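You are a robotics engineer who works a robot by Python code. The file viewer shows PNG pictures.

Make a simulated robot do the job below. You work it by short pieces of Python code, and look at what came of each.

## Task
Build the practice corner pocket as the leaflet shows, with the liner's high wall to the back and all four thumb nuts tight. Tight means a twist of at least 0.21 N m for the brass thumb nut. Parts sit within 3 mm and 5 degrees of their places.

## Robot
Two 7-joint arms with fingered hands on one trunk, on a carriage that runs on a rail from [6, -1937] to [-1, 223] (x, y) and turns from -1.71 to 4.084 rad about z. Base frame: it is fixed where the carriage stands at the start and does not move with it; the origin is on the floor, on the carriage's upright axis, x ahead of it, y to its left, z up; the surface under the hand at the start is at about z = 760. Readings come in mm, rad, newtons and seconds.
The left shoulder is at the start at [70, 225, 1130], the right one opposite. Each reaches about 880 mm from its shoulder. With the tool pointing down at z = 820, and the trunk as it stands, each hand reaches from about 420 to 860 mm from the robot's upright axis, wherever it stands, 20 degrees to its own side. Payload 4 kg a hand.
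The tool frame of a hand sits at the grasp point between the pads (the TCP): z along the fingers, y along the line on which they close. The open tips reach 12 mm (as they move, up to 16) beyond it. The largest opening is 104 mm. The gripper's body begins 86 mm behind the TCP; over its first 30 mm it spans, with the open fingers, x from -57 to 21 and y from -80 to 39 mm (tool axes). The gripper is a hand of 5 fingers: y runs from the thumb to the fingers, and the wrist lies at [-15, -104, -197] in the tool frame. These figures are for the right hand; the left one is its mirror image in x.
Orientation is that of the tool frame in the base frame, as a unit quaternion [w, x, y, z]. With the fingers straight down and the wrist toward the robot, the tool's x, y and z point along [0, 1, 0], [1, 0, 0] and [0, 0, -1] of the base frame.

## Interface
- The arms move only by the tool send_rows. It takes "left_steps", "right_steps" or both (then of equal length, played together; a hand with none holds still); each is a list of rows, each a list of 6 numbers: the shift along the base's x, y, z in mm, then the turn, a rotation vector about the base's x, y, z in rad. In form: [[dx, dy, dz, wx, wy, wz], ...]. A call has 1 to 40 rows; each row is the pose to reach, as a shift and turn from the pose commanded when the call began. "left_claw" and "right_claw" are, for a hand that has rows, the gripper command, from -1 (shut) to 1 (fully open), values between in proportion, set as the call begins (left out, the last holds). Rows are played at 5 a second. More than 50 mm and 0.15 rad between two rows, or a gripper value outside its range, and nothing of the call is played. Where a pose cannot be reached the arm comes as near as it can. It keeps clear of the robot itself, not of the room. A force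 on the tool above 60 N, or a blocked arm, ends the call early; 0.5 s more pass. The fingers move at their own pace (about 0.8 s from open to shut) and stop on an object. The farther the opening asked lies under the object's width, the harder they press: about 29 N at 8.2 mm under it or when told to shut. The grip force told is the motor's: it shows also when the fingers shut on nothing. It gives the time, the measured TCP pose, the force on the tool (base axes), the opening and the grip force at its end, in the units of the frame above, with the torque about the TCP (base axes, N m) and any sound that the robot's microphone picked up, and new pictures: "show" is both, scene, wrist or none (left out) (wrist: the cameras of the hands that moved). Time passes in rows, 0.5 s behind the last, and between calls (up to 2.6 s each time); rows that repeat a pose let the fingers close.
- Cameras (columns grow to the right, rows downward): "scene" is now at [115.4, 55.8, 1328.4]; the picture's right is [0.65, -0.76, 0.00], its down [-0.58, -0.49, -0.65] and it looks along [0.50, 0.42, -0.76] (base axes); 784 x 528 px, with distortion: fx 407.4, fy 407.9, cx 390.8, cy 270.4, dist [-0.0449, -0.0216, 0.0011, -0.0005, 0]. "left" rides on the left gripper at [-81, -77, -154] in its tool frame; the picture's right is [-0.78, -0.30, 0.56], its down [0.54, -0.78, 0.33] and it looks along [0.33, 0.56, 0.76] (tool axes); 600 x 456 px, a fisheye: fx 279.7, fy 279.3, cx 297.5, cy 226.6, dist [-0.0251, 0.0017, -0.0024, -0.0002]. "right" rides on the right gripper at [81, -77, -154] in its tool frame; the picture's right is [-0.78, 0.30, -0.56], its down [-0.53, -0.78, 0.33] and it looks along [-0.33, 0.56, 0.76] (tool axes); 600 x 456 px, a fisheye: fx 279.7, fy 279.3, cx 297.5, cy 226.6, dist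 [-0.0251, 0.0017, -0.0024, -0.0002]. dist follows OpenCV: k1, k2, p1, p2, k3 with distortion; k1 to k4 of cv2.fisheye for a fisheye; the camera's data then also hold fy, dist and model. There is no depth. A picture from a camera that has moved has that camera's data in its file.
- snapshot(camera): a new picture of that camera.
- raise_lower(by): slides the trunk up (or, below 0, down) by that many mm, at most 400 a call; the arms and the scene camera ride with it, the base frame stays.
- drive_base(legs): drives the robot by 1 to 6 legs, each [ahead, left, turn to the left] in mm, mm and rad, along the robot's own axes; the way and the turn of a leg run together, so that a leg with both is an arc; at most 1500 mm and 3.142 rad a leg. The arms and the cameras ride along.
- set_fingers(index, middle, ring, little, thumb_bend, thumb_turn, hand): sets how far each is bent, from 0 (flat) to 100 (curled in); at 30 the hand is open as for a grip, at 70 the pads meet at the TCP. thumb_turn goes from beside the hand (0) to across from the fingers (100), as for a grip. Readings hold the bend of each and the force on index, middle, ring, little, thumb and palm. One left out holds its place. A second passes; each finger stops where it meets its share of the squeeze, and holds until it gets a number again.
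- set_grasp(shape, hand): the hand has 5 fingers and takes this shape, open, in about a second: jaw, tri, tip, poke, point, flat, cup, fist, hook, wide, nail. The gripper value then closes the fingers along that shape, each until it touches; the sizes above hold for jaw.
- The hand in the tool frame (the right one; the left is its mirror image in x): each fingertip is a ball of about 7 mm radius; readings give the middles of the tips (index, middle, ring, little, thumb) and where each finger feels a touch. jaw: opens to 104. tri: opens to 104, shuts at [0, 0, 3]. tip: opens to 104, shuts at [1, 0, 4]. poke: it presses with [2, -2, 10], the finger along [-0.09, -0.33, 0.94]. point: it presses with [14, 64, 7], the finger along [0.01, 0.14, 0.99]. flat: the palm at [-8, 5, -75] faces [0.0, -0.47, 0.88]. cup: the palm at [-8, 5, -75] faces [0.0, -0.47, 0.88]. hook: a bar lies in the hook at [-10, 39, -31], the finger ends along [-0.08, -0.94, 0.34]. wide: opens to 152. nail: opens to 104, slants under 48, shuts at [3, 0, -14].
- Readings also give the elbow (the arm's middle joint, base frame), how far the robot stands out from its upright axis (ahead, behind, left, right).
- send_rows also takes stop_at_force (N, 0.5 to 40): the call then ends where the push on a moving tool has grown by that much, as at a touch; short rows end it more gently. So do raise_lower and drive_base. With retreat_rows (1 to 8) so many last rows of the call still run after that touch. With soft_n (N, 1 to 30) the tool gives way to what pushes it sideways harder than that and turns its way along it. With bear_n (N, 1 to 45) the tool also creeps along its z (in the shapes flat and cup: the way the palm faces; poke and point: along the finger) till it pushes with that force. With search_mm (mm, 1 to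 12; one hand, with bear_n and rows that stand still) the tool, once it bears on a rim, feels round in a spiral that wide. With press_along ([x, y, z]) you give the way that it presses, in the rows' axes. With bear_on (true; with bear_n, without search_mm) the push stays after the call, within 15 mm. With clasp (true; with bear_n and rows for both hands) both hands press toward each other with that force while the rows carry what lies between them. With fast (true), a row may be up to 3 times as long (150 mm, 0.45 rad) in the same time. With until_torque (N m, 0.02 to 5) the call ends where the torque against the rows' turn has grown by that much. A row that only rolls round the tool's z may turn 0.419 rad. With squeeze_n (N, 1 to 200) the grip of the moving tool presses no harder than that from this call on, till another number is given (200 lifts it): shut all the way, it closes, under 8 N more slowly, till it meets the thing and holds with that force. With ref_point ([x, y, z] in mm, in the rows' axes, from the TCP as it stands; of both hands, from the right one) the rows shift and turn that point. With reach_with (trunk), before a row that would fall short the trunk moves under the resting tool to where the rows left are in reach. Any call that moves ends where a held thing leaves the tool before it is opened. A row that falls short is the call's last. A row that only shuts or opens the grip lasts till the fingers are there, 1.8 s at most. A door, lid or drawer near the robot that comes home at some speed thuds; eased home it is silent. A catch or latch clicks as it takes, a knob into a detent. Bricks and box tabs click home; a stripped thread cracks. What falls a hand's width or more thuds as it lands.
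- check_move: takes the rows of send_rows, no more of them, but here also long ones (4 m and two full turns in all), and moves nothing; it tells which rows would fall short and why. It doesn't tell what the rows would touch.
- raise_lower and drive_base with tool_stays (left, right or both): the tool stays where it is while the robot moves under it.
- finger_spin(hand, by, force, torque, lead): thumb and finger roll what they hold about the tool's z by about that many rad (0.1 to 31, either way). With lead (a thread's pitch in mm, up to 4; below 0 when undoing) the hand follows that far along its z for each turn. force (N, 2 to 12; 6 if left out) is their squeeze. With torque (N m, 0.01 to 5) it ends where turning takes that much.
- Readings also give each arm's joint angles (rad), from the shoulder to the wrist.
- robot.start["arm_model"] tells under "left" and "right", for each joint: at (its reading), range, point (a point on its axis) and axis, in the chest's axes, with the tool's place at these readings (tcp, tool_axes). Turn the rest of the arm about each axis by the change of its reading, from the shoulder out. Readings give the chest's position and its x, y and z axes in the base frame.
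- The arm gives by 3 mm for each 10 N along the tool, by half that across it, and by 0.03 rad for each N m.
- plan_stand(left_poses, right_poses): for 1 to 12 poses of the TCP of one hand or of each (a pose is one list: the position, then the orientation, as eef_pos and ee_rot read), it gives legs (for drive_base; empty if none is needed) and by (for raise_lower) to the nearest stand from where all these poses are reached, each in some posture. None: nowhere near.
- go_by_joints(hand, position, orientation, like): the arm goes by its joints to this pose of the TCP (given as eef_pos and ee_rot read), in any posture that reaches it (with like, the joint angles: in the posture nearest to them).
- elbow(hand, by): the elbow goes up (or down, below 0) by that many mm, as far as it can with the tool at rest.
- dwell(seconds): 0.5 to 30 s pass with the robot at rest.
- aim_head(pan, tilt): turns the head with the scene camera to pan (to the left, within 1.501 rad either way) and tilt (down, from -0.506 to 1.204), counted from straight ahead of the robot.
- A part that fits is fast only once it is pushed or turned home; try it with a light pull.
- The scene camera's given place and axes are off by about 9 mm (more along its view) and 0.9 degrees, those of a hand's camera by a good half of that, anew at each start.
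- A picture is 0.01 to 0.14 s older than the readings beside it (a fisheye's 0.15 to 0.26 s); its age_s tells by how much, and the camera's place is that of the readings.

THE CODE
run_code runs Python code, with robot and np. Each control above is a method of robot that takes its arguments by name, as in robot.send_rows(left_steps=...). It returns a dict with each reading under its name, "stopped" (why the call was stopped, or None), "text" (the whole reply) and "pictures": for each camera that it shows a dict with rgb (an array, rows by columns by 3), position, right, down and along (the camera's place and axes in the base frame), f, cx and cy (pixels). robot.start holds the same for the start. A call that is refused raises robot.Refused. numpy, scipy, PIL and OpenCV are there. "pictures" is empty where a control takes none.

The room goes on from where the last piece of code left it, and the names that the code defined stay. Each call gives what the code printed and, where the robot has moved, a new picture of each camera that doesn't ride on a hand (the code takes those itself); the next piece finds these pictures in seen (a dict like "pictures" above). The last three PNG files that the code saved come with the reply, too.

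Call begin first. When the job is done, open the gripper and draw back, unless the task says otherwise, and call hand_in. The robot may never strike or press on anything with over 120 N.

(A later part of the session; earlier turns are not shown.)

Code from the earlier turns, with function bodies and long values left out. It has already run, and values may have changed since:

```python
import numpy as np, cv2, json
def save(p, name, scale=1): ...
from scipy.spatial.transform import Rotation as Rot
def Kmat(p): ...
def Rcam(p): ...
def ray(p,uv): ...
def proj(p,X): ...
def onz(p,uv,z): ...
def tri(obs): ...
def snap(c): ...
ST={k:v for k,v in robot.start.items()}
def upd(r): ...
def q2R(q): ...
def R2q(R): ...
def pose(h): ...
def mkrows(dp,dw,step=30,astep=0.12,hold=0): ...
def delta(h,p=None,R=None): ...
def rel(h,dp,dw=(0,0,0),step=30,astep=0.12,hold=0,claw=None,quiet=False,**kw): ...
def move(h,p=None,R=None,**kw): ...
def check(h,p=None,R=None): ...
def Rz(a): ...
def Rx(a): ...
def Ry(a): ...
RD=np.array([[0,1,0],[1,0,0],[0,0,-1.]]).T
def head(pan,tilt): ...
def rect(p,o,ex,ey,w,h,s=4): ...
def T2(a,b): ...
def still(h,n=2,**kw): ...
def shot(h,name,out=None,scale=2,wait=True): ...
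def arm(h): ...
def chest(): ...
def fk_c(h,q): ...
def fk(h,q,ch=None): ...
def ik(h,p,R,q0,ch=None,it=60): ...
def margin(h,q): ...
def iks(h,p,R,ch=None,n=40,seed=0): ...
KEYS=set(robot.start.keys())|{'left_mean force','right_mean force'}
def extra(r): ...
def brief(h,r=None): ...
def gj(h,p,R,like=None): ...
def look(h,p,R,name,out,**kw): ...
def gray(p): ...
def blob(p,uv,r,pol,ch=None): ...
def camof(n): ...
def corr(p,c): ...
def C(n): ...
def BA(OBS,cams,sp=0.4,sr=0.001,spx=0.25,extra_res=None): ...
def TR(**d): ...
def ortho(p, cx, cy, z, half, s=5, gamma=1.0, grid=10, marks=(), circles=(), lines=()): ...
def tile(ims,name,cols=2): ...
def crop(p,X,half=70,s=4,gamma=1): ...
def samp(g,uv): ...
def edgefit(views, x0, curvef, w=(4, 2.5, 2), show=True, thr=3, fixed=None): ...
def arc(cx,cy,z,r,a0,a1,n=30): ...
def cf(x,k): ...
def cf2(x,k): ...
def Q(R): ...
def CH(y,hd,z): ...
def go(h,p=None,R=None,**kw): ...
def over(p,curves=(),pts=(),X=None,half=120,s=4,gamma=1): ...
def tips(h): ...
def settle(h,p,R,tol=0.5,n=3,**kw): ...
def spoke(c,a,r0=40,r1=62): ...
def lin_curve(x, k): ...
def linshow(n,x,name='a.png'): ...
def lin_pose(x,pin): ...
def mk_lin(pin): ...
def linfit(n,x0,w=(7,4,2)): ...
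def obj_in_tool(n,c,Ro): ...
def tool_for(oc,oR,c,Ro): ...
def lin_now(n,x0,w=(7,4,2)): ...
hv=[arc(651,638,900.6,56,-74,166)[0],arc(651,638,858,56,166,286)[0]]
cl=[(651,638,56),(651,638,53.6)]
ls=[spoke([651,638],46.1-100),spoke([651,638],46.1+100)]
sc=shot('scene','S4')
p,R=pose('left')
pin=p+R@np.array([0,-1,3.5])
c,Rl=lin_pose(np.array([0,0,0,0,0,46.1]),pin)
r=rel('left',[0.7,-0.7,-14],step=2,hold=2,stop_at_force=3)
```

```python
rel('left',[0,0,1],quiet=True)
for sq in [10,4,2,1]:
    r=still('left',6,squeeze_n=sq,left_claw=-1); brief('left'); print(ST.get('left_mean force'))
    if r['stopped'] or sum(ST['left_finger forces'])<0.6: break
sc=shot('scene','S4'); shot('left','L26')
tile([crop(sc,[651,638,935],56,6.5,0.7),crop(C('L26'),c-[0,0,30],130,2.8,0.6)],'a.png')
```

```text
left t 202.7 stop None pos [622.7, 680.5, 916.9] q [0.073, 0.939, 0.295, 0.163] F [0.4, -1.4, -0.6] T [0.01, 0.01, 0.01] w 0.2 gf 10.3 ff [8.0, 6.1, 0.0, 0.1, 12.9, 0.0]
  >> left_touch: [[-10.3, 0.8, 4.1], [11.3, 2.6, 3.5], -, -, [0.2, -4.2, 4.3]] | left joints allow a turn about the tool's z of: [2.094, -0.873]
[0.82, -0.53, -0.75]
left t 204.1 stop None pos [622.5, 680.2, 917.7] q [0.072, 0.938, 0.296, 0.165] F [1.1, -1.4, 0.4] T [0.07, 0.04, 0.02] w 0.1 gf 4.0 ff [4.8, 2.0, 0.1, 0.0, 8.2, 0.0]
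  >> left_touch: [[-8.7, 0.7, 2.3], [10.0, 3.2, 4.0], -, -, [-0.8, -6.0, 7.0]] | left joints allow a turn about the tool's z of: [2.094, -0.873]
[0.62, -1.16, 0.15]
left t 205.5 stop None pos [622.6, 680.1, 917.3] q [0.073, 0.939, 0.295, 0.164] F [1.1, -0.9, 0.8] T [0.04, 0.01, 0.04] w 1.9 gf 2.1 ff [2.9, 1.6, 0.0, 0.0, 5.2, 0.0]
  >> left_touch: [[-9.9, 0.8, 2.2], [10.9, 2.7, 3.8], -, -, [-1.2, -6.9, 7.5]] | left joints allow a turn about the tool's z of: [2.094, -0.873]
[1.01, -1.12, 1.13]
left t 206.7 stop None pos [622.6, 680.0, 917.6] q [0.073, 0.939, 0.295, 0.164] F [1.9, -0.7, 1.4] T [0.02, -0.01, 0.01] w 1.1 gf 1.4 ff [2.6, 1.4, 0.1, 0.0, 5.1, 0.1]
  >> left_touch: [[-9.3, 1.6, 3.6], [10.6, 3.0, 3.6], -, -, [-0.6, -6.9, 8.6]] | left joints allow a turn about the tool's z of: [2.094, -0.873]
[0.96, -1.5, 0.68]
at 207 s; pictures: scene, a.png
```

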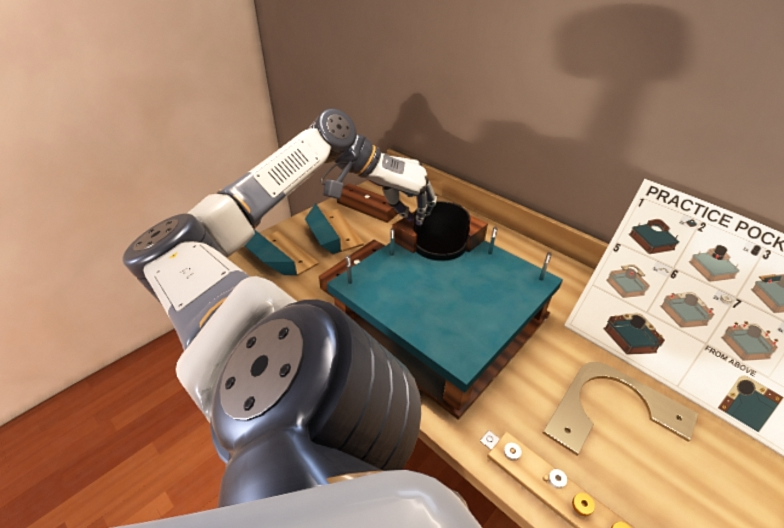

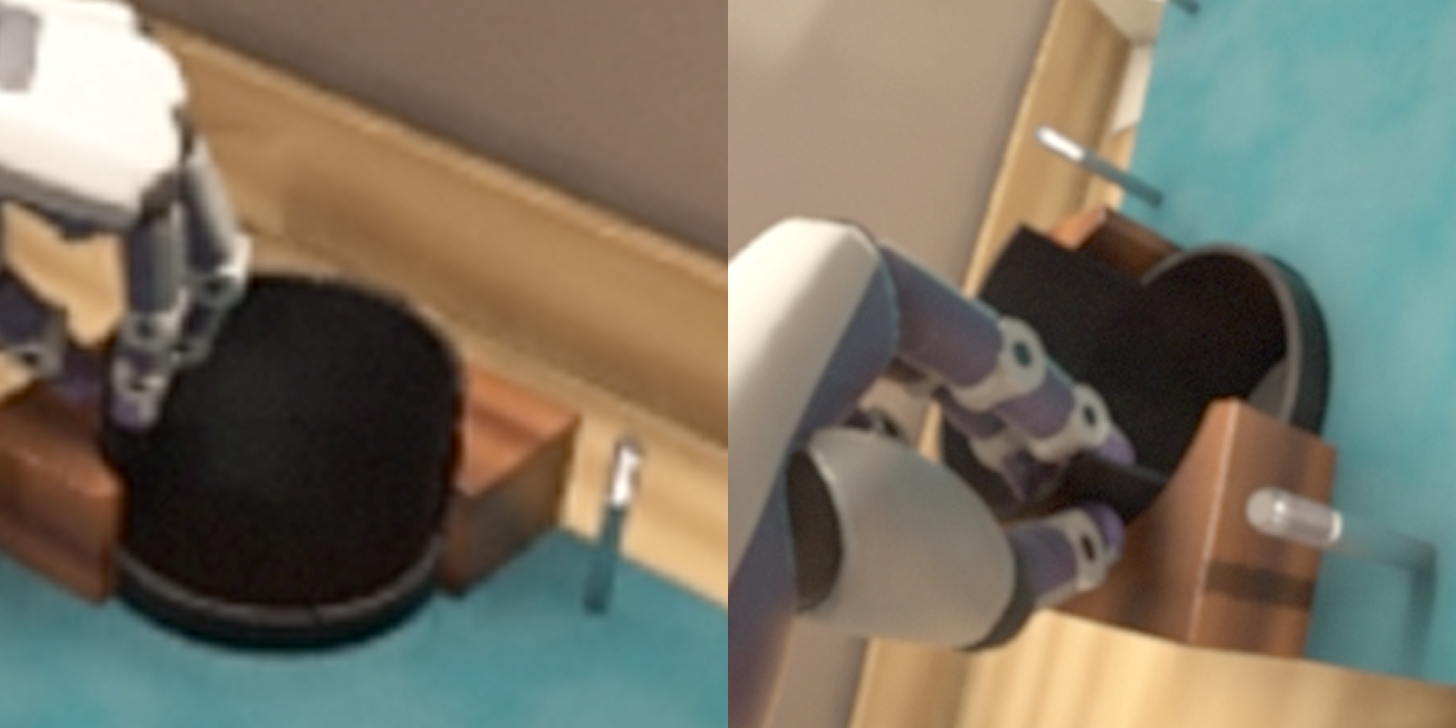

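```python
r=robot.send_rows(left_steps=[[0,0,1.5,0,0,0]]*5,left_claw=-0.75); upd(r); brief('left')
r=rel('left',[0,0,60],step=8,stop_at_force=4)
still('left',3,left_claw=1,squeeze_n=200)
go('left',[640,760,1010],Rz(0)@RD,hold=2); shot('left','L27')
go('left',[560,660,1000],Rz(30)@RD,hold=2); shot('left','L28')
sc=shot('scene','S5')
tile([ortho(C('L27'),651,638,901,75,5,0.5,circles=cl,lines=ls),ortho(C('L28'),651,638,901,75,5,0.5,circles=cl,lines=ls),crop(sc,[651,638,935],56,6.5,0.7),crop(C('L28'),[651,638,880],90,4,0.6)],'a.png')
```

```text
left t 208.8 stop None pos [621.3, 679.8, 917.8] q [0.074, 0.938, 0.295, 0.164] F [0.7, -0.7, 2.2] T [0.01, -0.04, 0.0] w 12.1 gf 0.0 ff [0.0, 0.0, 0.0, 0.1, 2.4, 0.1]
  >> left_touch: [-, -, -, -, [-3.6, -17.5, 12.4]] | left joints allow a turn about the tool's z of: [2.094, -0.873]
left t 211.8 stop None pos [622.4, 680.2, 978.0] q [0.074, 0.939, 0.295, 0.163] F [1.0, -0.1, 0.8] T [0.0, 0.01, -0.01] w 11.4 gf 0.0 ff [0.1, 0.1, 0.0, 0.1, 0.1, 0.0]
  >> left joints allow a turn about the tool's z of: [2.094, -3.665]
left t 219.9 stop None pos [638.2, 760.2, 1009.2] q [-0.001, 0.708, 0.707, -0.001] F [0.4, -0.2, -0.4] T [0.01, -0.03, -0.01] w 96.9 gf 0.1 ff [0.0, 0.1, 0.0, 0.0, 0.0, 0.0]
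  >> left joints allow a turn about the tool's z of: [1.222, -1.92]
  elbow [231.8, 710.1, 1122.1] q [1.698, 2.033, -1.381, 1.351, 1.536, -1.216, -0.152] chest [-0.0, 221.1, 1133.7]
left t 222.8 stop None pos [561.2, 659.6, 999.7] q [-0.001, 0.5, 0.866, 0.0] F [0.2, -0.2, 0.5] T [0.03, -0.03, 0.04] w 96.9 gf 0.0 ff [0.0, 0.1, 0.1, 0.0, 0.1, 0.0]
  >> left joints allow a turn about the tool's z of: [2.443, -2.793]
  elbow [166.1, 712.3, 1129.6] q [1.587, 2.229, -1.349, 2.03, 1.168, -1.374, 0.89] chest [-0.7, 221.6, 1127.2]
at 224 s; pictures: scene, a.png
```

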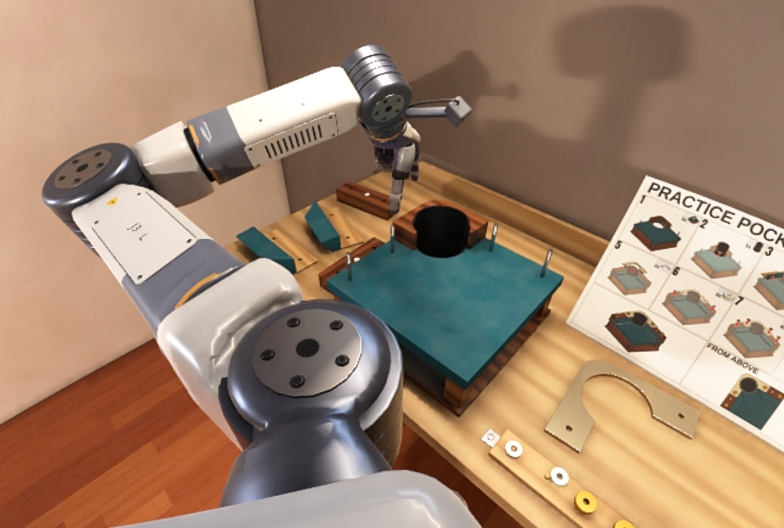

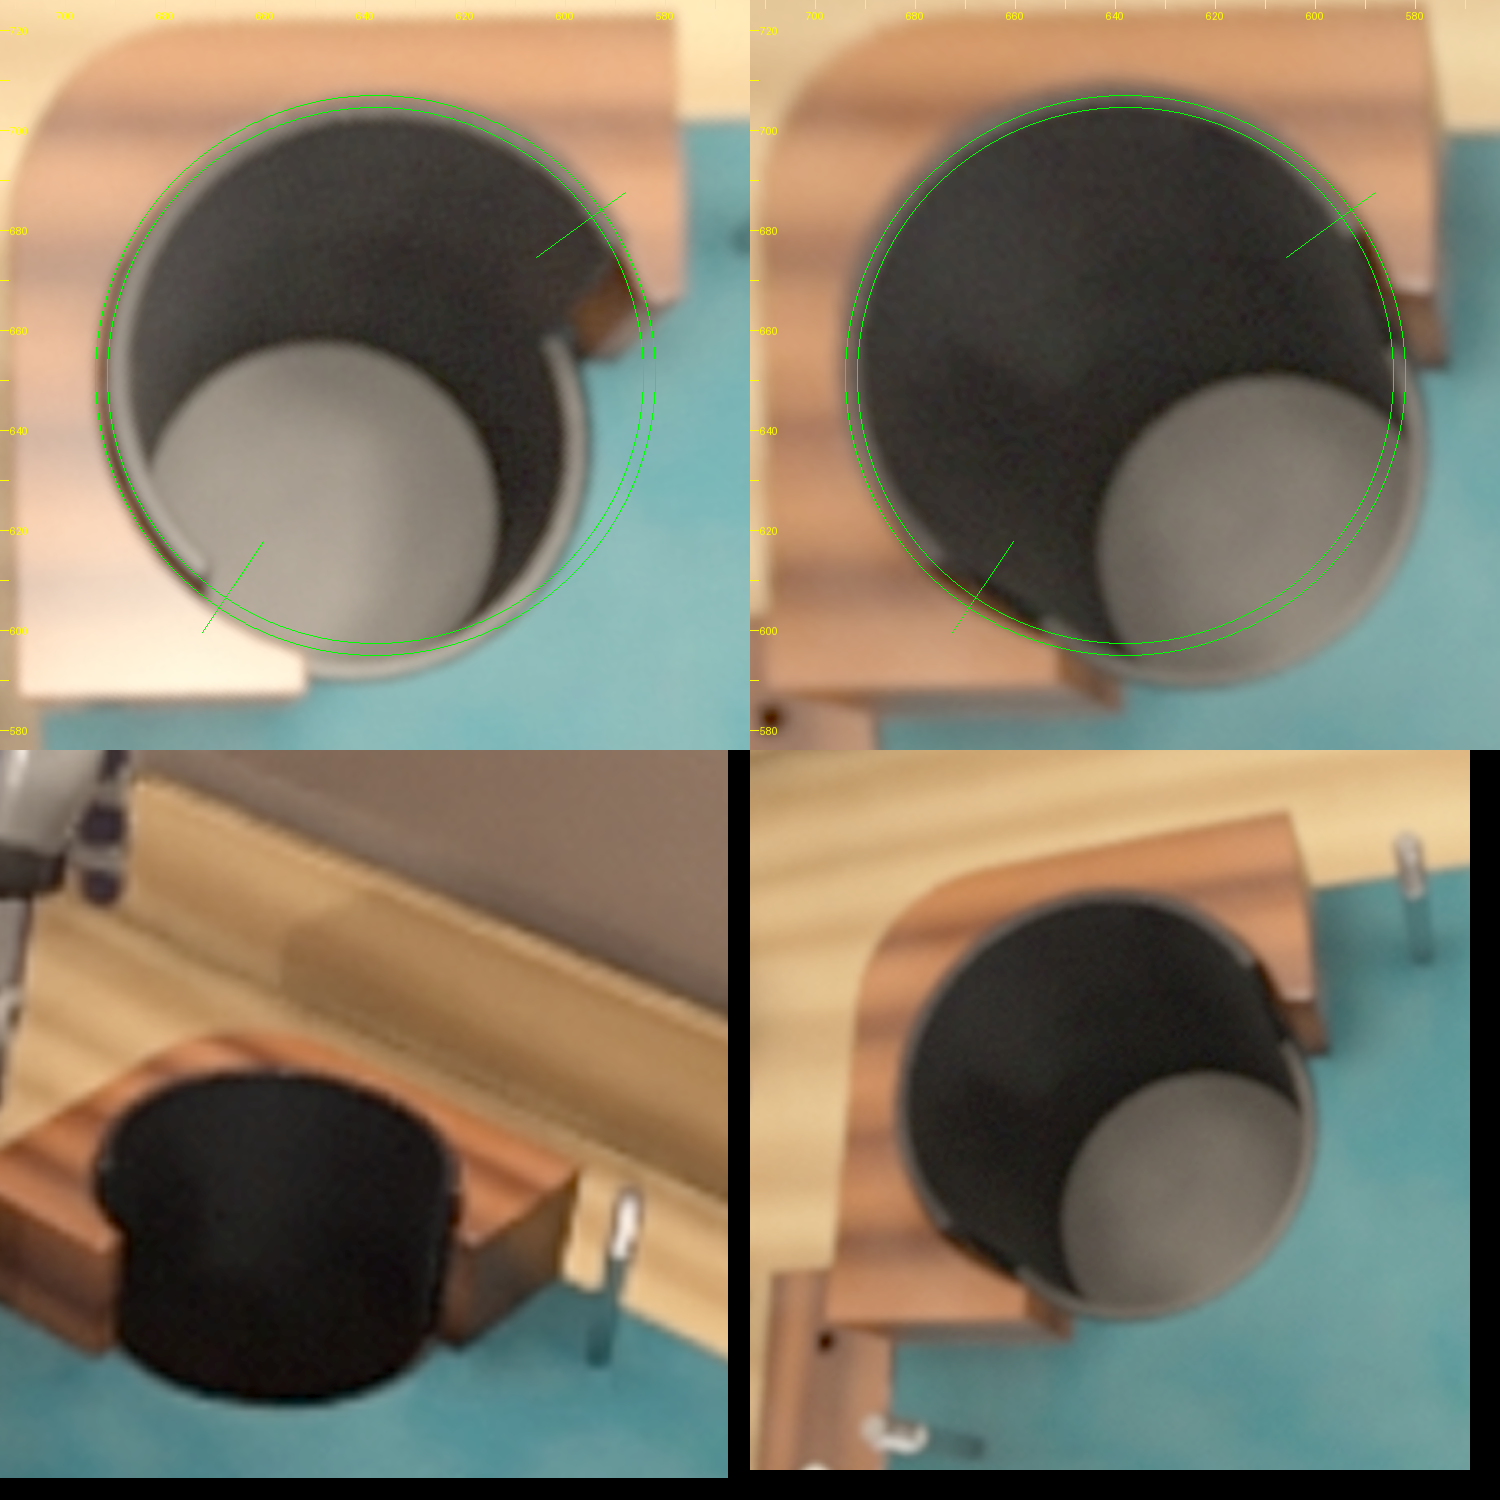

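```python
def px2(p,cx,cy,z,half,s,uv):  # ortho pixel -> image pixel
    return proj(p,[cx+half-uv[1]/s,cy+half-uv[0]/s,z])[0]
for nm,a,b in [('near',(207,570),(192,560)),('far',(618,255),(600,235)),('lowfar',(553,338),(642,353))]:
    print(nm,tri([(C('L27'),px2(C('L27'),651,638,901,75,5,a)),(C('L28'),px2(C('L28'),651,638,901,75,5,b))]))
upd(robot.set_grasp(shape='point',hand='left')); print(ST['left_fingertips'])
RP=Rz(-10)@RD
ft=np.array(ST['left_fingertips'][0])
def pol(a,r,z): return np.array([651+r*np.cos(np.radians(a)),638+r*np.sin(np.radians(a)),z])
go('left',pol(-86,45,940)-RP@ft,RP,hold=2); print(tips('left'))
shot('left','L29')
over(C('L29'),hv,np.r_[tips('left'),[pol(-86,45,885)]],X=[651,638,900],half=150,s=4,gamma=0.7).save('a.png')
```

```text
near (array([611.512, 671.562, 907.369]), [[-0.2, -0.7], [-0.1, 0.7]])
far (array([672.859, 591.706, 909.607]), [[-0.5, -1.3], [-0.1, 1.4]])
lowfar (array([674.032, 590.564, 858.177]), [[-0.1, -0.2], [-0.0, 0.3]])
[[-13.9, 64.3, -0.3], [10.0, -8.4, -54.8], [25.0, -10.2, -56.5], [38.6, -10.8, -61.6], [-18.8, 32.6, -26.2]]
left t 229.6 stop None pos [593.3, 617.2, 940.5] q [-0.001, 0.767, 0.642, -0.001] F [0.1, -0.4, -0.3] T [0.02, 0.02, -0.06] w 0.3 gf 0.1 ff [0.0, 0.0, 0.0, 0.0, 0.0, 0.0]
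  >> left joints allow a turn about the tool's z of: [2.094, -1.92]
  elbow [182.4, 715.9, 1111.5] q [1.662, 2.183, -1.573, 1.89, 1.484, -1.016, 0.103] chest [-0.8, 221.4, 1127.3]
[[ 652.602  592.068  940.327]
 [ 588.353  627.242  998.017]
 [ 587.257  643.185 1003.424]
 [ 590.668  655.376 1007.517]
 [ 621.644  594.055  967.514]]
at 230 s; pictures: scene, a.png
```

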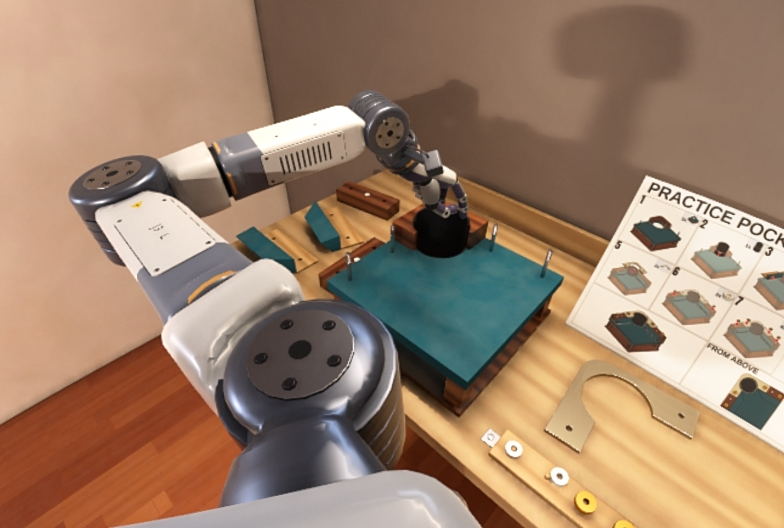

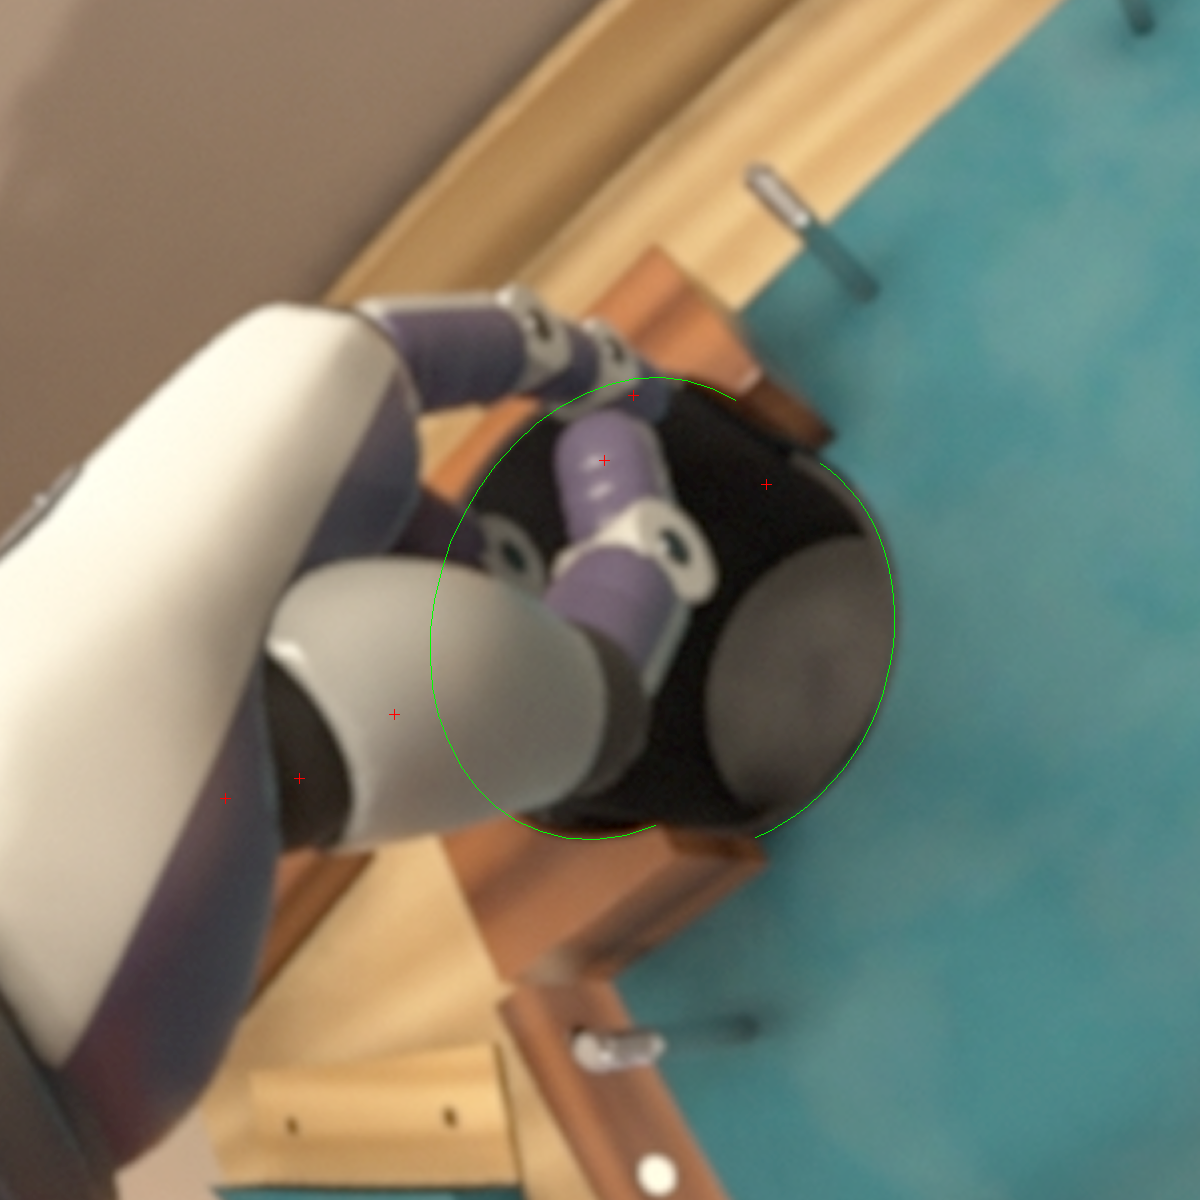

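```python
def tipto(h,X,i=0,**kw):
    return rel(h,np.asarray(X)-tips(h)[i],**kw)
r=tipto('left',pol(-85,46,892),step=8,hold=2,stop_at_force=3); print(tips('left')[0])
if not r['stopped']:
    r=tipto('left',pol(-73,47,892),step=3,hold=2,stop_at_force=4); print(tips('left')[0])
if not r['stopped']:
    r=tipto('left',pol(-63,47,892),step=1.5,hold=2,stop_at_force=5); print(tips('left')[0], ST.get('left_mean force'))
shot('left','L30')
tile([ortho(C('L30'),651,638,857,75,5,0.5,circles=cl,lines=ls),ortho(C('L30'),651,638,907,75,5,0.5,circles=cl,lines=ls)],'a.png')
```

```text
left t 232.7 stop None pos [595.8, 617.4, 892.4] q [-0.001, 0.766, 0.642, -0.002] F [-0.4, -1.1, 0.3] T [0.01, -0.01, 0.0] w 0.3 gf 0.1 ff [0.0, 0.0, 0.0, 0.1, 0.0, 0.1]
  >> left joints allow a turn about the tool's z of: [2.443, -2.269]
[655.133 592.344 892.168]
left t 234.1 stop None pos [606.0, 619.8, 890.9] q [-0.001, 0.766, 0.642, -0.002] F [1.0, -0.2, 0.4] T [-0.01, 0.02, 0.03] w 0.3 gf 0.0 ff [0.0, 0.1, 0.1, 0.0, 0.0, 0.0]
  >> left joints allow a turn about the tool's z of: [2.967, -2.269]
[665.333 594.744 890.668]
left t 236.1 stop None pos [610.1, 621.2, 891.6] q [-0.001, 0.767, 0.642, -0.002] F [-3.9, 0.8, -0.4] T [-0.03, 0.0, -0.03] w 96.0 gf 0.1 ff [3.9, 0.0, 0.0, 0.0, 0.0, 0.0]
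  >> left_touch: [[-16.6, 66.2, -1.3], -, -, -, -] | left joints allow a turn about the tool's z of: [2.967, -2.269]
[667.89  596.741 889.774] [-3.16, 0.34, -0.01]
at 237 s; pictures: scene, a.png
```

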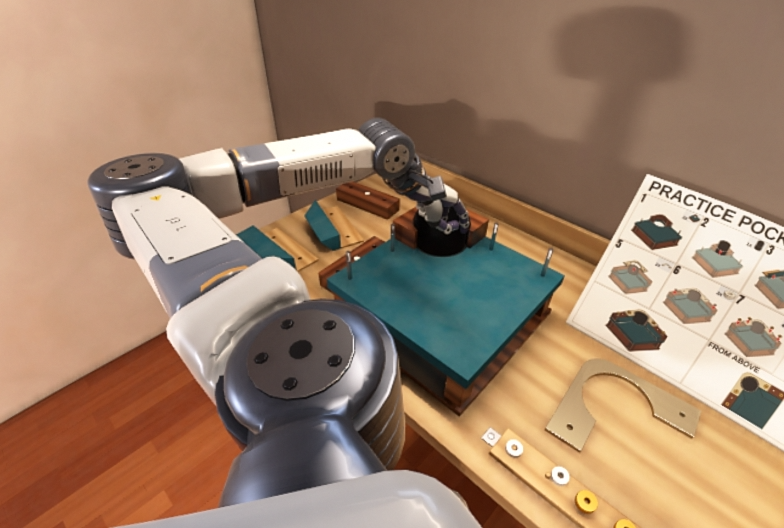

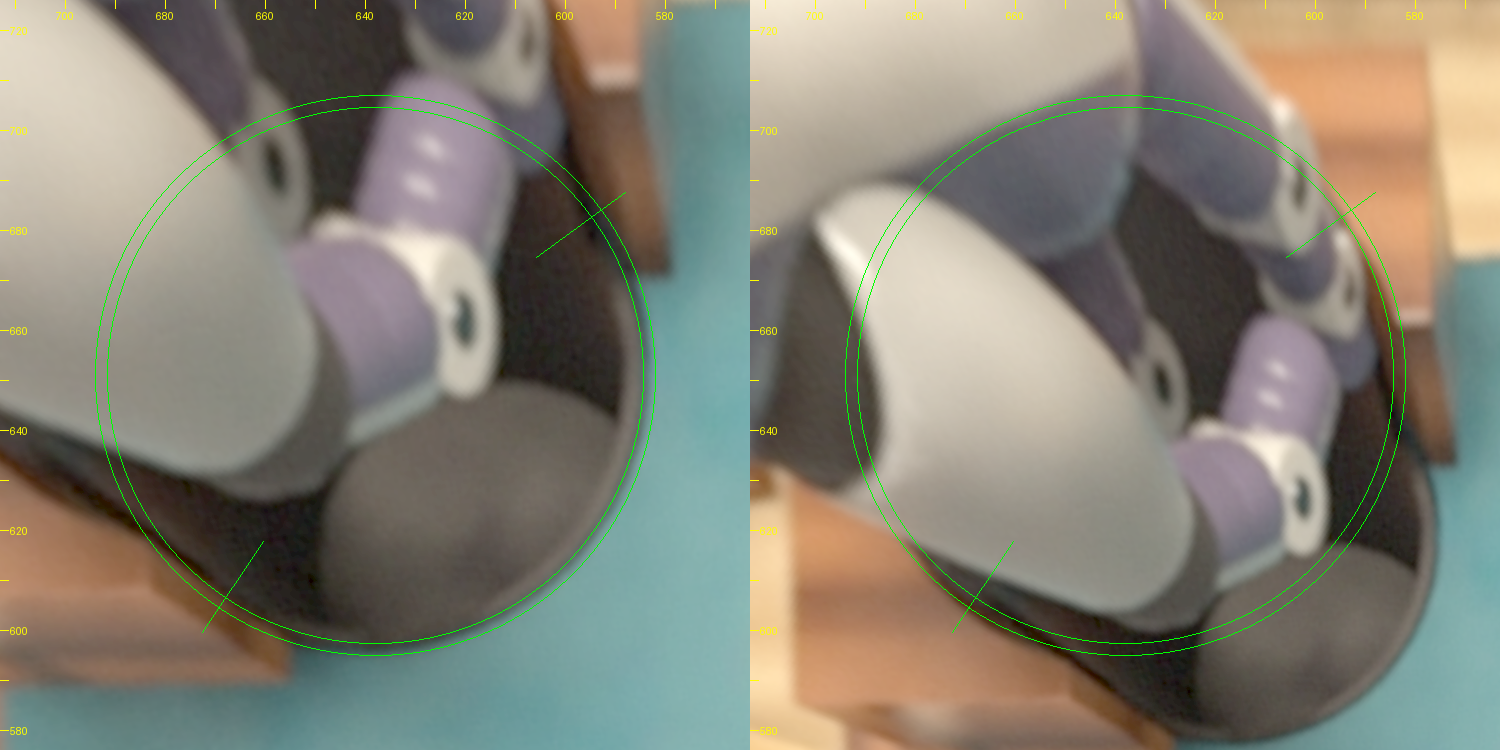

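```python
rel('left',[-8,-1,0],step=4)
rel('left',[0,0,60],step=12,stop_at_force=4)
def liner_check(n1,n2=None):
    go('left',[640,765,1000],Rz(0)@RD,hold=2); shot('left',n1)
    tile([ortho(C(n1),651,638,907,70,5.5,0.6,circles=cl,lines=ls),ortho(C(n1),651,638,856,70,5.5,0.6,circles=cl,lines=ls)],'a.png')
liner_check('L31')
```

```text
left t 237.5 stop None pos [606.0, 618.4, 892.0] q [-0.001, 0.766, 0.643, 0.0] F [-0.4, 0.2, 0.3] T [-0.02, 0.01, 0.06] w 0.0 gf 0.1 ff [0.9, 0.0, 0.0, 0.0, 0.0, 0.0]
  >> left_touch: [[-18.8, 72.2, 0.2], -, -, -, -] | left joints allow a turn about the tool's z of: [2.443, -2.269]
left t 240.4 stop None pos [603.7, 618.2, 953.5] q [-0.001, 0.767, 0.642, 0.0] F [0.4, 0.1, 0.9] T [-0.01, -0.01, -0.01] w 96.0 gf 0.0 ff [0.0, 0.0, 0.0, 0.0, 0.1, 0.0]
  >> left joints allow a turn about the tool's z of: [1.92, -1.92]
left t 242.1 stop None pos [642.2, 764.1, 1000.4] q [0.004, 0.708, 0.706, -0.003] F [-0.3, -0.3, -0.9] T [-0.01, -0.02, 0.01] w 96.0 gf 0.0 ff [0.1, 0.1, 0.0, 0.0, 0.0, 0.1]
  >> left joints allow a turn about the tool's z of: [1.047, -1.92]
  elbow [234.4, 709.3, 1122.9] q [1.67, 2.026, -1.396, 1.319, 1.576, -1.18, -0.175] chest [-0.3, 220.7, 1131.1]
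at 243 s; pictures: scene, a.png
```

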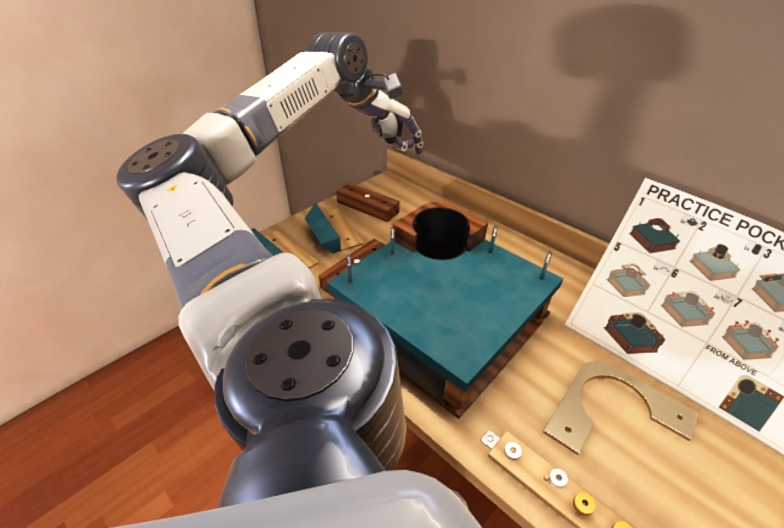

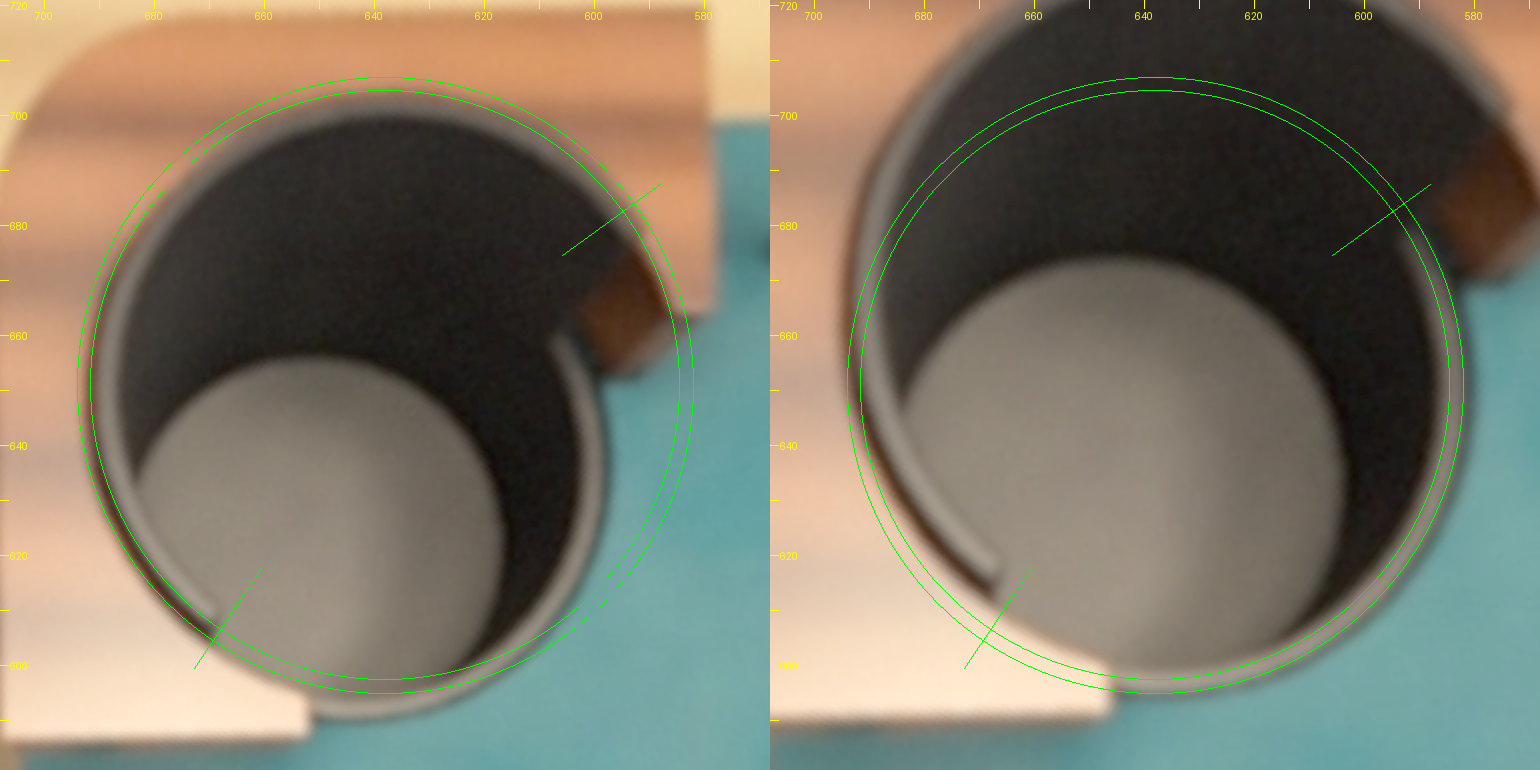

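```python
RP=Rz(35)@RD; ft=np.array(ST['left_fingertips'][0]); print(ft)
go('left',pol(-86,45,945)-RP@ft,RP,hold=2); print(tips('left')[0])
r=tipto('left',pol(-84,46,892),step=8,hold=2,stop_at_force=3); print(tips('left')[0])
if not r['stopped']:
    r=tipto('left',pol(-72,47,892),step=3,hold=2,stop_at_force=4); print(tips('left')[0])
if not r['stopped']:
    r=tipto('left',pol(-62,46.5,892),step=1.5,hold=3,stop_at_force=6); print(tips('left')[0], ST.get('left_mean force'))
t=tips('left')[0]-[651,638,0]; print(np.degrees(np.arctan2(t[1],t[0])),np.hypot(t[0],t[1]))
rel('left',[-10,-3,0],step=4,hold=1)
rel('left',[0,0,60],step=12,stop_at_force=4)
liner_check('L32')
```

```text
[-14.4  61.7  -0.1]
left t 244.7 stop None pos [592.6, 572.1, 944.1] q [-0.002, 0.46, 0.888, 0.002] F [-0.7, 0.2, 0.1] T [-0.04, 0.0, 0.02] w 96.0 gf 0.0 ff [0.1, 0.0, 0.1, 0.0, 0.0, 0.0]
  >> left joints allow a turn about the tool's z of: [2.967, -0.873]
  elbow [240.3, 710.7, 1138.6] q [1.51, 2.011, -1.485, 2.136, 0.979, -1.424, 1.344] chest [-1.2, 221.1, 1127.3]
[651.306 595.929 944.228]
left t 247.3 stop None pos [598.7, 568.6, 891.4] q [-0.003, 0.46, 0.888, 0.001] F [0.2, -0.3, 0.7] T [0.03, 0.0, 0.02] w 96.0 gf 0.1 ff [0.1, 0.0, 0.0, 0.0, 0.0, 0.0]
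  >> left joints allow a turn about the tool's z of: [3.491, -1.222]
[657.406 592.43  891.349]
left t 248.5 stop None pos [606.4, 567.5, 891.9] q [-0.003, 0.46, 0.888, 0.001] F [0.0, 0.0, 0.0] T [0.0, 0.0, -0.01] w 96.0 gf 0.1 ff [0.2, 0.1, 0.0, 0.0, 0.0, 0.0]
  >> left joints allow a turn about the tool's z of: [4.014, -1.222]
[665.106 591.33  891.849]
left t 250.9 stop None pos [612.4, 574.0, 892.1] q [-0.002, 0.459, 0.888, 0.001] F [-3.1, 0.4, -0.3] T [-0.03, -0.05, 0.12] w 96.0 gf 0.0 ff [2.6, 0.0, 0.0, 0.0, 0.1, 0.0]
  >> left_touch: [[-20.4, 64.3, -16.6], -, -, -, -] | left joints allow a turn about the tool's z of: [3.84, -1.222]
[670.697 599.143 892.537] [-1.85, 0.49, -0.11]
-63.119144931045874 43.56455187954908
left t 252.0 stop None pos [604.5, 570.3, 891.6] q [-0.003, 0.46, 0.888, 0.002] F [-0.1, 0.1, -0.3] T [0.01, 0.01, 0.03] w 0.0 gf 0.1 ff [0.1, 0.1, 0.0, 0.1, 0.0, 0.0]
  >> left joints allow a turn about the tool's z of: [4.014, -1.222]
left t 254.9 stop None pos [603.5, 572.9, 952.3] q [-0.003, 0.46, 0.888, 0.002] F [-0.2, 0.4, 0.3] T [0.0, 0.0, -0.02] w 96.2 gf 0.0 ff [0.1, 0.1, 0.0, 0.0, 0.0, 0.0]
  >> left joints allow a turn about the tool's z of: [2.967, -0.873]
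left t 257.1 stop None pos [640.4, 763.5, 999.5] q [0.001, 0.709, 0.705, -0.002] F [-1.1, -0.1, -0.9] T [-0.02, 0.0, -0.01] w 96.2 gf 0.1 ff [0.0, 0.0, 0.0, 0.0, 0.1, 0.1]
  >> left joints allow a turn about the tool's z of: [1.047, -1.92]
  elbow [231.4, 712.4, 1124.9] q [1.616, 2.033, -1.368, 1.326, 1.6, -1.166, -0.171] chest [-1.0, 220.9, 1127.6]
at 258 s; pictures: scene, a.png
```

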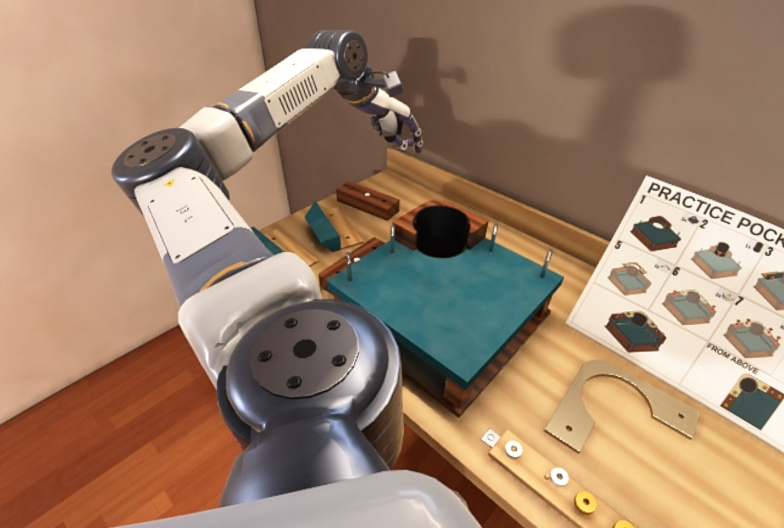

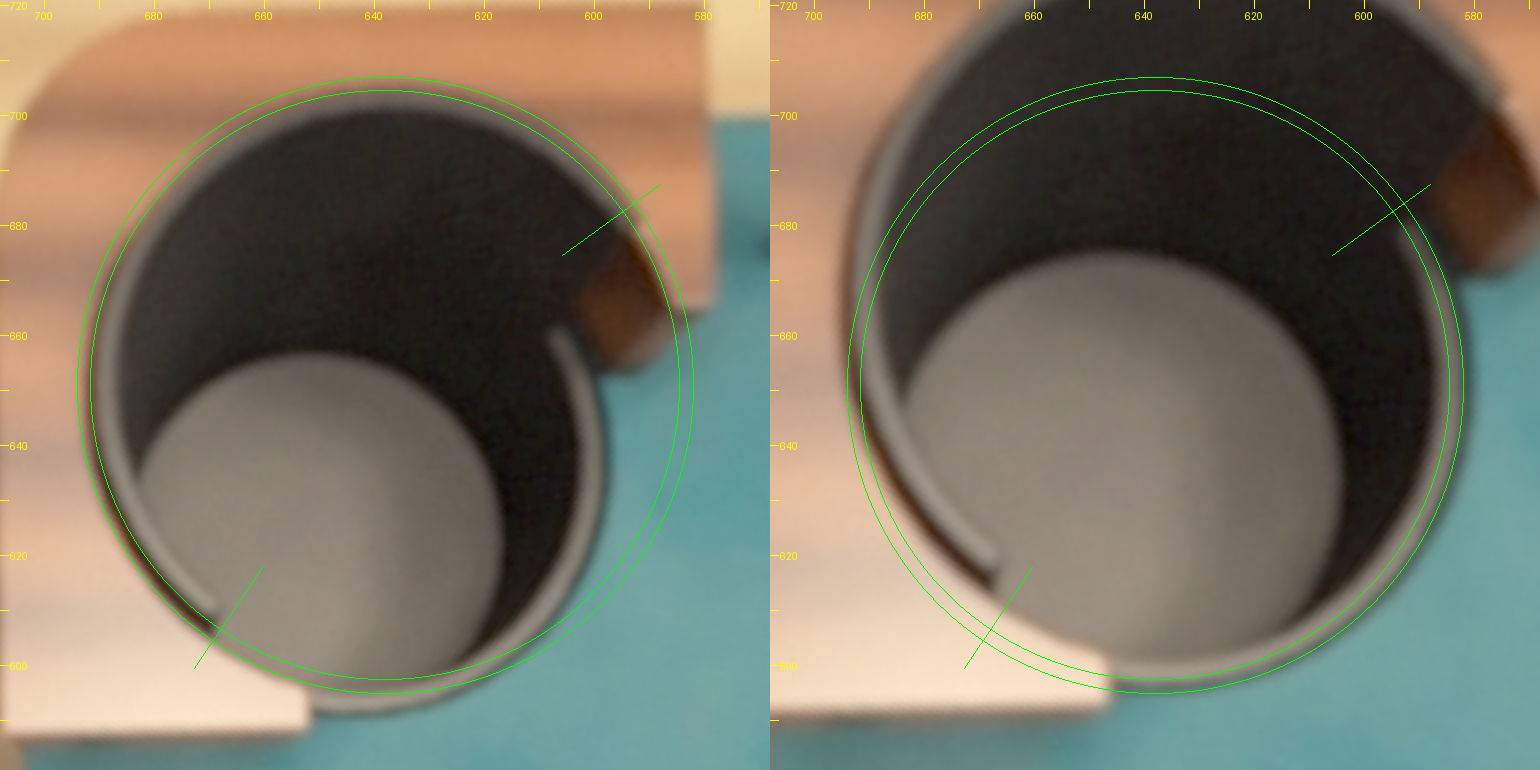

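```python
go('left',pol(-84,47,945)-RP@ft,RP,hold=2)
p0=pose('left')[0]; cum=np.zeros(3)
for d in [(0,0,0),(1,0,0),(1,0,0),(1,0,0),(-1,0,0),(-1,0,0),(-1,0,0),(0,1,0),(0,1,0),(0,1,0),(0,-1,0),(0,-1,0),(0,-1,0),(0,0,-10),(0,0,-10),(0,0,20),(0,0,0)]:
    cum+=d; rel('left',d,hold=2,quiet=True); print(d,(pose('left')[0]-p0-cum).round(1),ST['chest position'],ST['left_ee_rot'])
```

```text
left t 259.8 stop None pos [598.0, 567.8, 945.6] q [0.003, 0.461, 0.888, 0.003] F [-0.8, 1.3, -0.6] T [0.01, -0.01, 0.01] w 96.2 gf 0.2 ff [0.0, 0.1, 0.1, 0.1, 0.0, 0.1]
  >> left joints allow a turn about the tool's z of: [2.967, -0.873]
  elbow [241.5, 709.4, 1136.4] q [1.506, 1.997, -1.489, 2.135, 0.97, -1.419, 1.363] chest [-0.3, 222.6, 1130.8]
(0, 0, 0) [ 0.4 -0.1  0.2] [-0.0, 222.2, 1130.8] [0.003, 0.461, 0.888, 0.003]
(1, 0, 0) [-0.7 -0.1  0.2] [-0.0, 222.2, 1130.8] [0.003, 0.461, 0.888, 0.003]
(1, 0, 0) [-2.1 -1.1  0.1] [-0.1, 222.2, 1130.8] [0.002, 0.46, 0.888, 0.002]
(1, 0, 0) [-0.9 -0.3 -0.4] [-0.0, 222.2, 1130.8] [0.002, 0.46, 0.888, 0.002]
(-1, 0, 0) [-0.9 -0.7 -0.9] [-0.0, 222.2, 1130.8] [0.002, 0.461, 0.888, 0.003]
(-1, 0, 0) [-1.8 -0.5  0.9] [-0.1, 222.2, 1130.8] [0.002, 0.461, 0.888, 0.003]
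(-1, 0, 0) [-0.7 -0.5  0.8] [-0.0, 222.2, 1130.8] [0.002, 0.46, 0.888, 0.002]
(0, 1, 0) [-1.6 -0.1 -0.4] [-0.0, 222.2, 1130.8] [0.002, 0.461, 0.887, 0.002]
(0, 1, 0) [-0.4  0.3  0. ] [-0.0, 222.2, 1130.8] [0.002, 0.46, 0.888, 0.003]
(0, 1, 0) [-1.4 -1.4  0.4] [-0.0, 222.3, 1130.8] [0.002, 0.461, 0.887, 0.001]
(0, -1, 0) [-1.4 -0.5  0.3] [-0.0, 222.2, 1130.8] [0.002, 0.46, 0.888, 0.002]
(0, -1, 0) [ 0.  -1.4  0.5] [-0.1, 222.2, 1130.8] [0.002, 0.46, 0.888, 0.003]
(0, -1, 0) [-0.5 -1.7  0.3] [-0.0, 222.2, 1130.8] [0.002, 0.46, 0.888, 0.003]
(0, 0, -10) [-0.9 -0.7 -0.5] [-0.0, 222.3, 1130.8] [0.003, 0.461, 0.887, 0.003]
(0, 0, -10) [-0.5 -2.1 -0.3] [-0.0, 222.2, 1130.8] [0.002, 0.461, 0.887, 0.002]
(0, 0, 20) [-1.3 -1.5  0.2] [-0.5, 221.2, 1133.5] [0.002, 0.46, 0.888, 0.002]
(0, 0, 0) [-1.4 -1.4  0.5] [-0.7, 221.2, 1133.4] [0.002, 0.46, 0.888, 0.002]
at 272 s; pictures: scene
```

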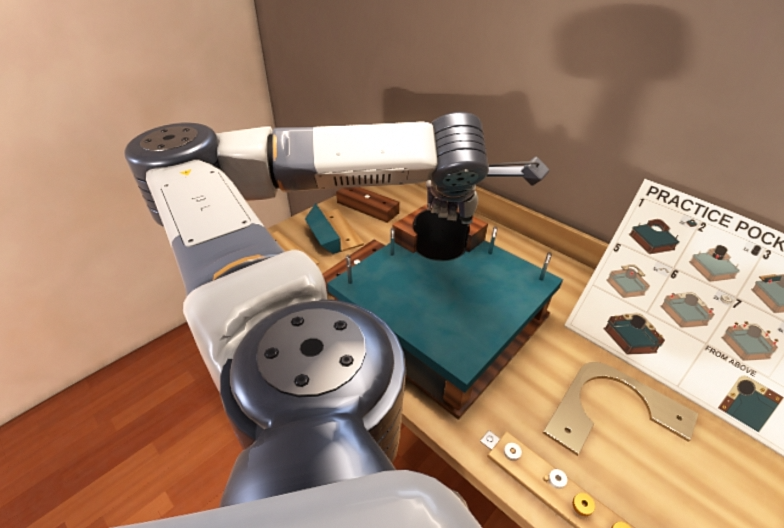

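```python
CMD={}
def cmdpose(h):
    p,R=pose(h)
    if h not in CMD or np.linalg.norm(CMD[h][0]-p)>6 or np.linalg.norm(Rot.from_matrix(CMD[h][1]@R.T).as_rotvec())>0.05: CMD[h]=(p,R)
    return CMD[h]
def delta(h,p=None,R=None):
    p0,R0=cmdpose(h)
    dp=np.zeros(3) if p is None else np.asarray(p,float)-p0
    dw=np.zeros(3) if R is None else Rot.from_matrix(R@R0.T).as_rotvec()
    return dp,dw
def rel(h,dp,dw=(0,0,0),step=30,astep=0.12,hold=0,claw=None,quiet=False,**kw):
    p0,R0=cmdpose(h)
    rows=mkrows(dp,dw,step,astep,hold)
    a={h+'_steps':rows}
    if claw is not None: a[h+'_claw']=claw
    r=upd(robot.send_rows(**a,**kw))
    p,R=pose(h)
    if r['stopped'] or any(k in kw for k in ('bear_n','soft_n','ref_point','reach_with')): CMD[h]=(p,R)
    else:
        p1=p0+np.asarray(dp,float); R1=Rot.from_rotvec(dw).as_matrix()@R0
        g=0.35 if (np.linalg.norm(r[h+'_force'])<3.5 and hold>=1) else 0
        CMD[h]=(p1+g*(p-p1),Rot.from_rotvec(g*Rot.from_matrix(R@R1.T).as_rotvec()).as_matrix()@R1)
    if not quiet: brief(h,r)
    return r
def extra(r):
    ls=[l for l in r['text'].split('\n') if l.split(':')[0] not in KEYS and 'joints allow a turn' not in l]
    if ls: print('  >>',' | '.join(ls))
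def tipto(h,X,i=0,**kw):
    R=cmdpose(h)[1]; return move(h,np.asarray(X)-R@np.array(ST[h+'_fingertips'][i]),**kw)
r=tipto('left',pol(-82,47,930),hold=2)
r=tipto('left',pol(-80,47.5,897),step=8,hold=2,stop_at_force=3); print(tips('left')[0])
if not r['stopped']:
    r=tipto('left',pol(-70,48,897),step=3,hold=2,stop_at_force=4); print(tips('left')[0])
if not r['stopped']:
    r=tipto('left',pol(-60,48,897),step=1.5,hold=3,stop_at_force=6); print(tips('left')[0], ST.get('left_mean force'))
t=tips('left')[0]-[651,638,0]; print(np.degrees(np.arctan2(t[1],t[0])),np.hypot(t[0],t[1]))
rel('left',[-10,-3,0],step=4,hold=1)
rel('left',[0,0,60],step=12,stop_at_force=4)
liner_check('L33')
```

```text
left t 272.5 stop None pos [597.8, 566.4, 928.6] q [0.002, 0.46, 0.888, 0.002] F [0.1, -0.5, 0.9] T [0.01, 0.01, 0.01] w 96.2 gf 0.0 ff [0.0, 0.1, 0.1, 0.0, 0.1, 0.1]
left t 274.4 stop None pos [599.5, 567.3, 896.8] q [0.002, 0.46, 0.888, 0.002] F [0.0, 0.7, 0.5] T [-0.01, -0.02, -0.02] w 96.2 gf 0.0 ff [0.0, 0.0, 0.0, 0.0, 0.0, 0.0]
[659.22  592.46  897.865]
left t 275.6 stop None pos [608.6, 567.1, 895.0] q [0.002, 0.46, 0.888, 0.002] F [0.2, -0.5, 0.8] T [-0.02, 0.02, -0.04] w 96.2 gf 0.1 ff [0.0, 0.0, 0.1, 0.2, 0.0, 0.0]
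[668.32  592.26  896.065]
left t 277.7 stop None pos [614.7, 572.0, 896.2] q [0.002, 0.46, 0.888, 0.002] F [-1.5, 0.2, 0.9] T [-0.03, 0.01, 0.06] w 0.0 gf 0.1 ff [2.5, 0.0, 0.1, 0.0, 0.0, 0.0]
  >> left_touch: [[-17.3, 68.1, -1.8], -, -, -, -]
[674.42  597.16  897.265] [-2.15, -0.68, -0.03]
-60.16804486591958 47.0788251207964
left t 278.7 stop None pos [607.0, 567.9, 895.9] q [0.002, 0.461, 0.887, 0.003] F [-0.8, -0.7, -0.6] T [-0.01, -0.01, -0.01] w 96.1 gf 0.1 ff [0.1, 0.1, 0.1, 0.0, 0.0, 0.1]
left t 281.4 stop None pos [604.2, 568.9, 955.0] q [0.002, 0.46, 0.888, 0.002] F [-0.1, -0.8, 0.2] T [-0.02, 0.01, 0.0] w 96.1 gf 0.1 ff [0.0, 0.0, 0.1, 0.0, 0.1, 0.1]
left t 283.6 stop None pos [639.2, 765.6, 1000.9] q [-0.001, 0.707, 0.707, -0.001] F [0.4, 0.1, -0.1] T [-0.03, 0.01, -0.01] w 96.1 gf 0.1 ff [0.0, 0.0, 0.1, 0.0, 0.1, 0.0]
  elbow [233.1, 711.6, 1126.1] q [1.634, 2.037, -1.386, 1.328, 1.588, -1.164, -0.171] chest [-0.4, 222.5, 1131.8]
at 284 s; pictures: scene, a.png
```

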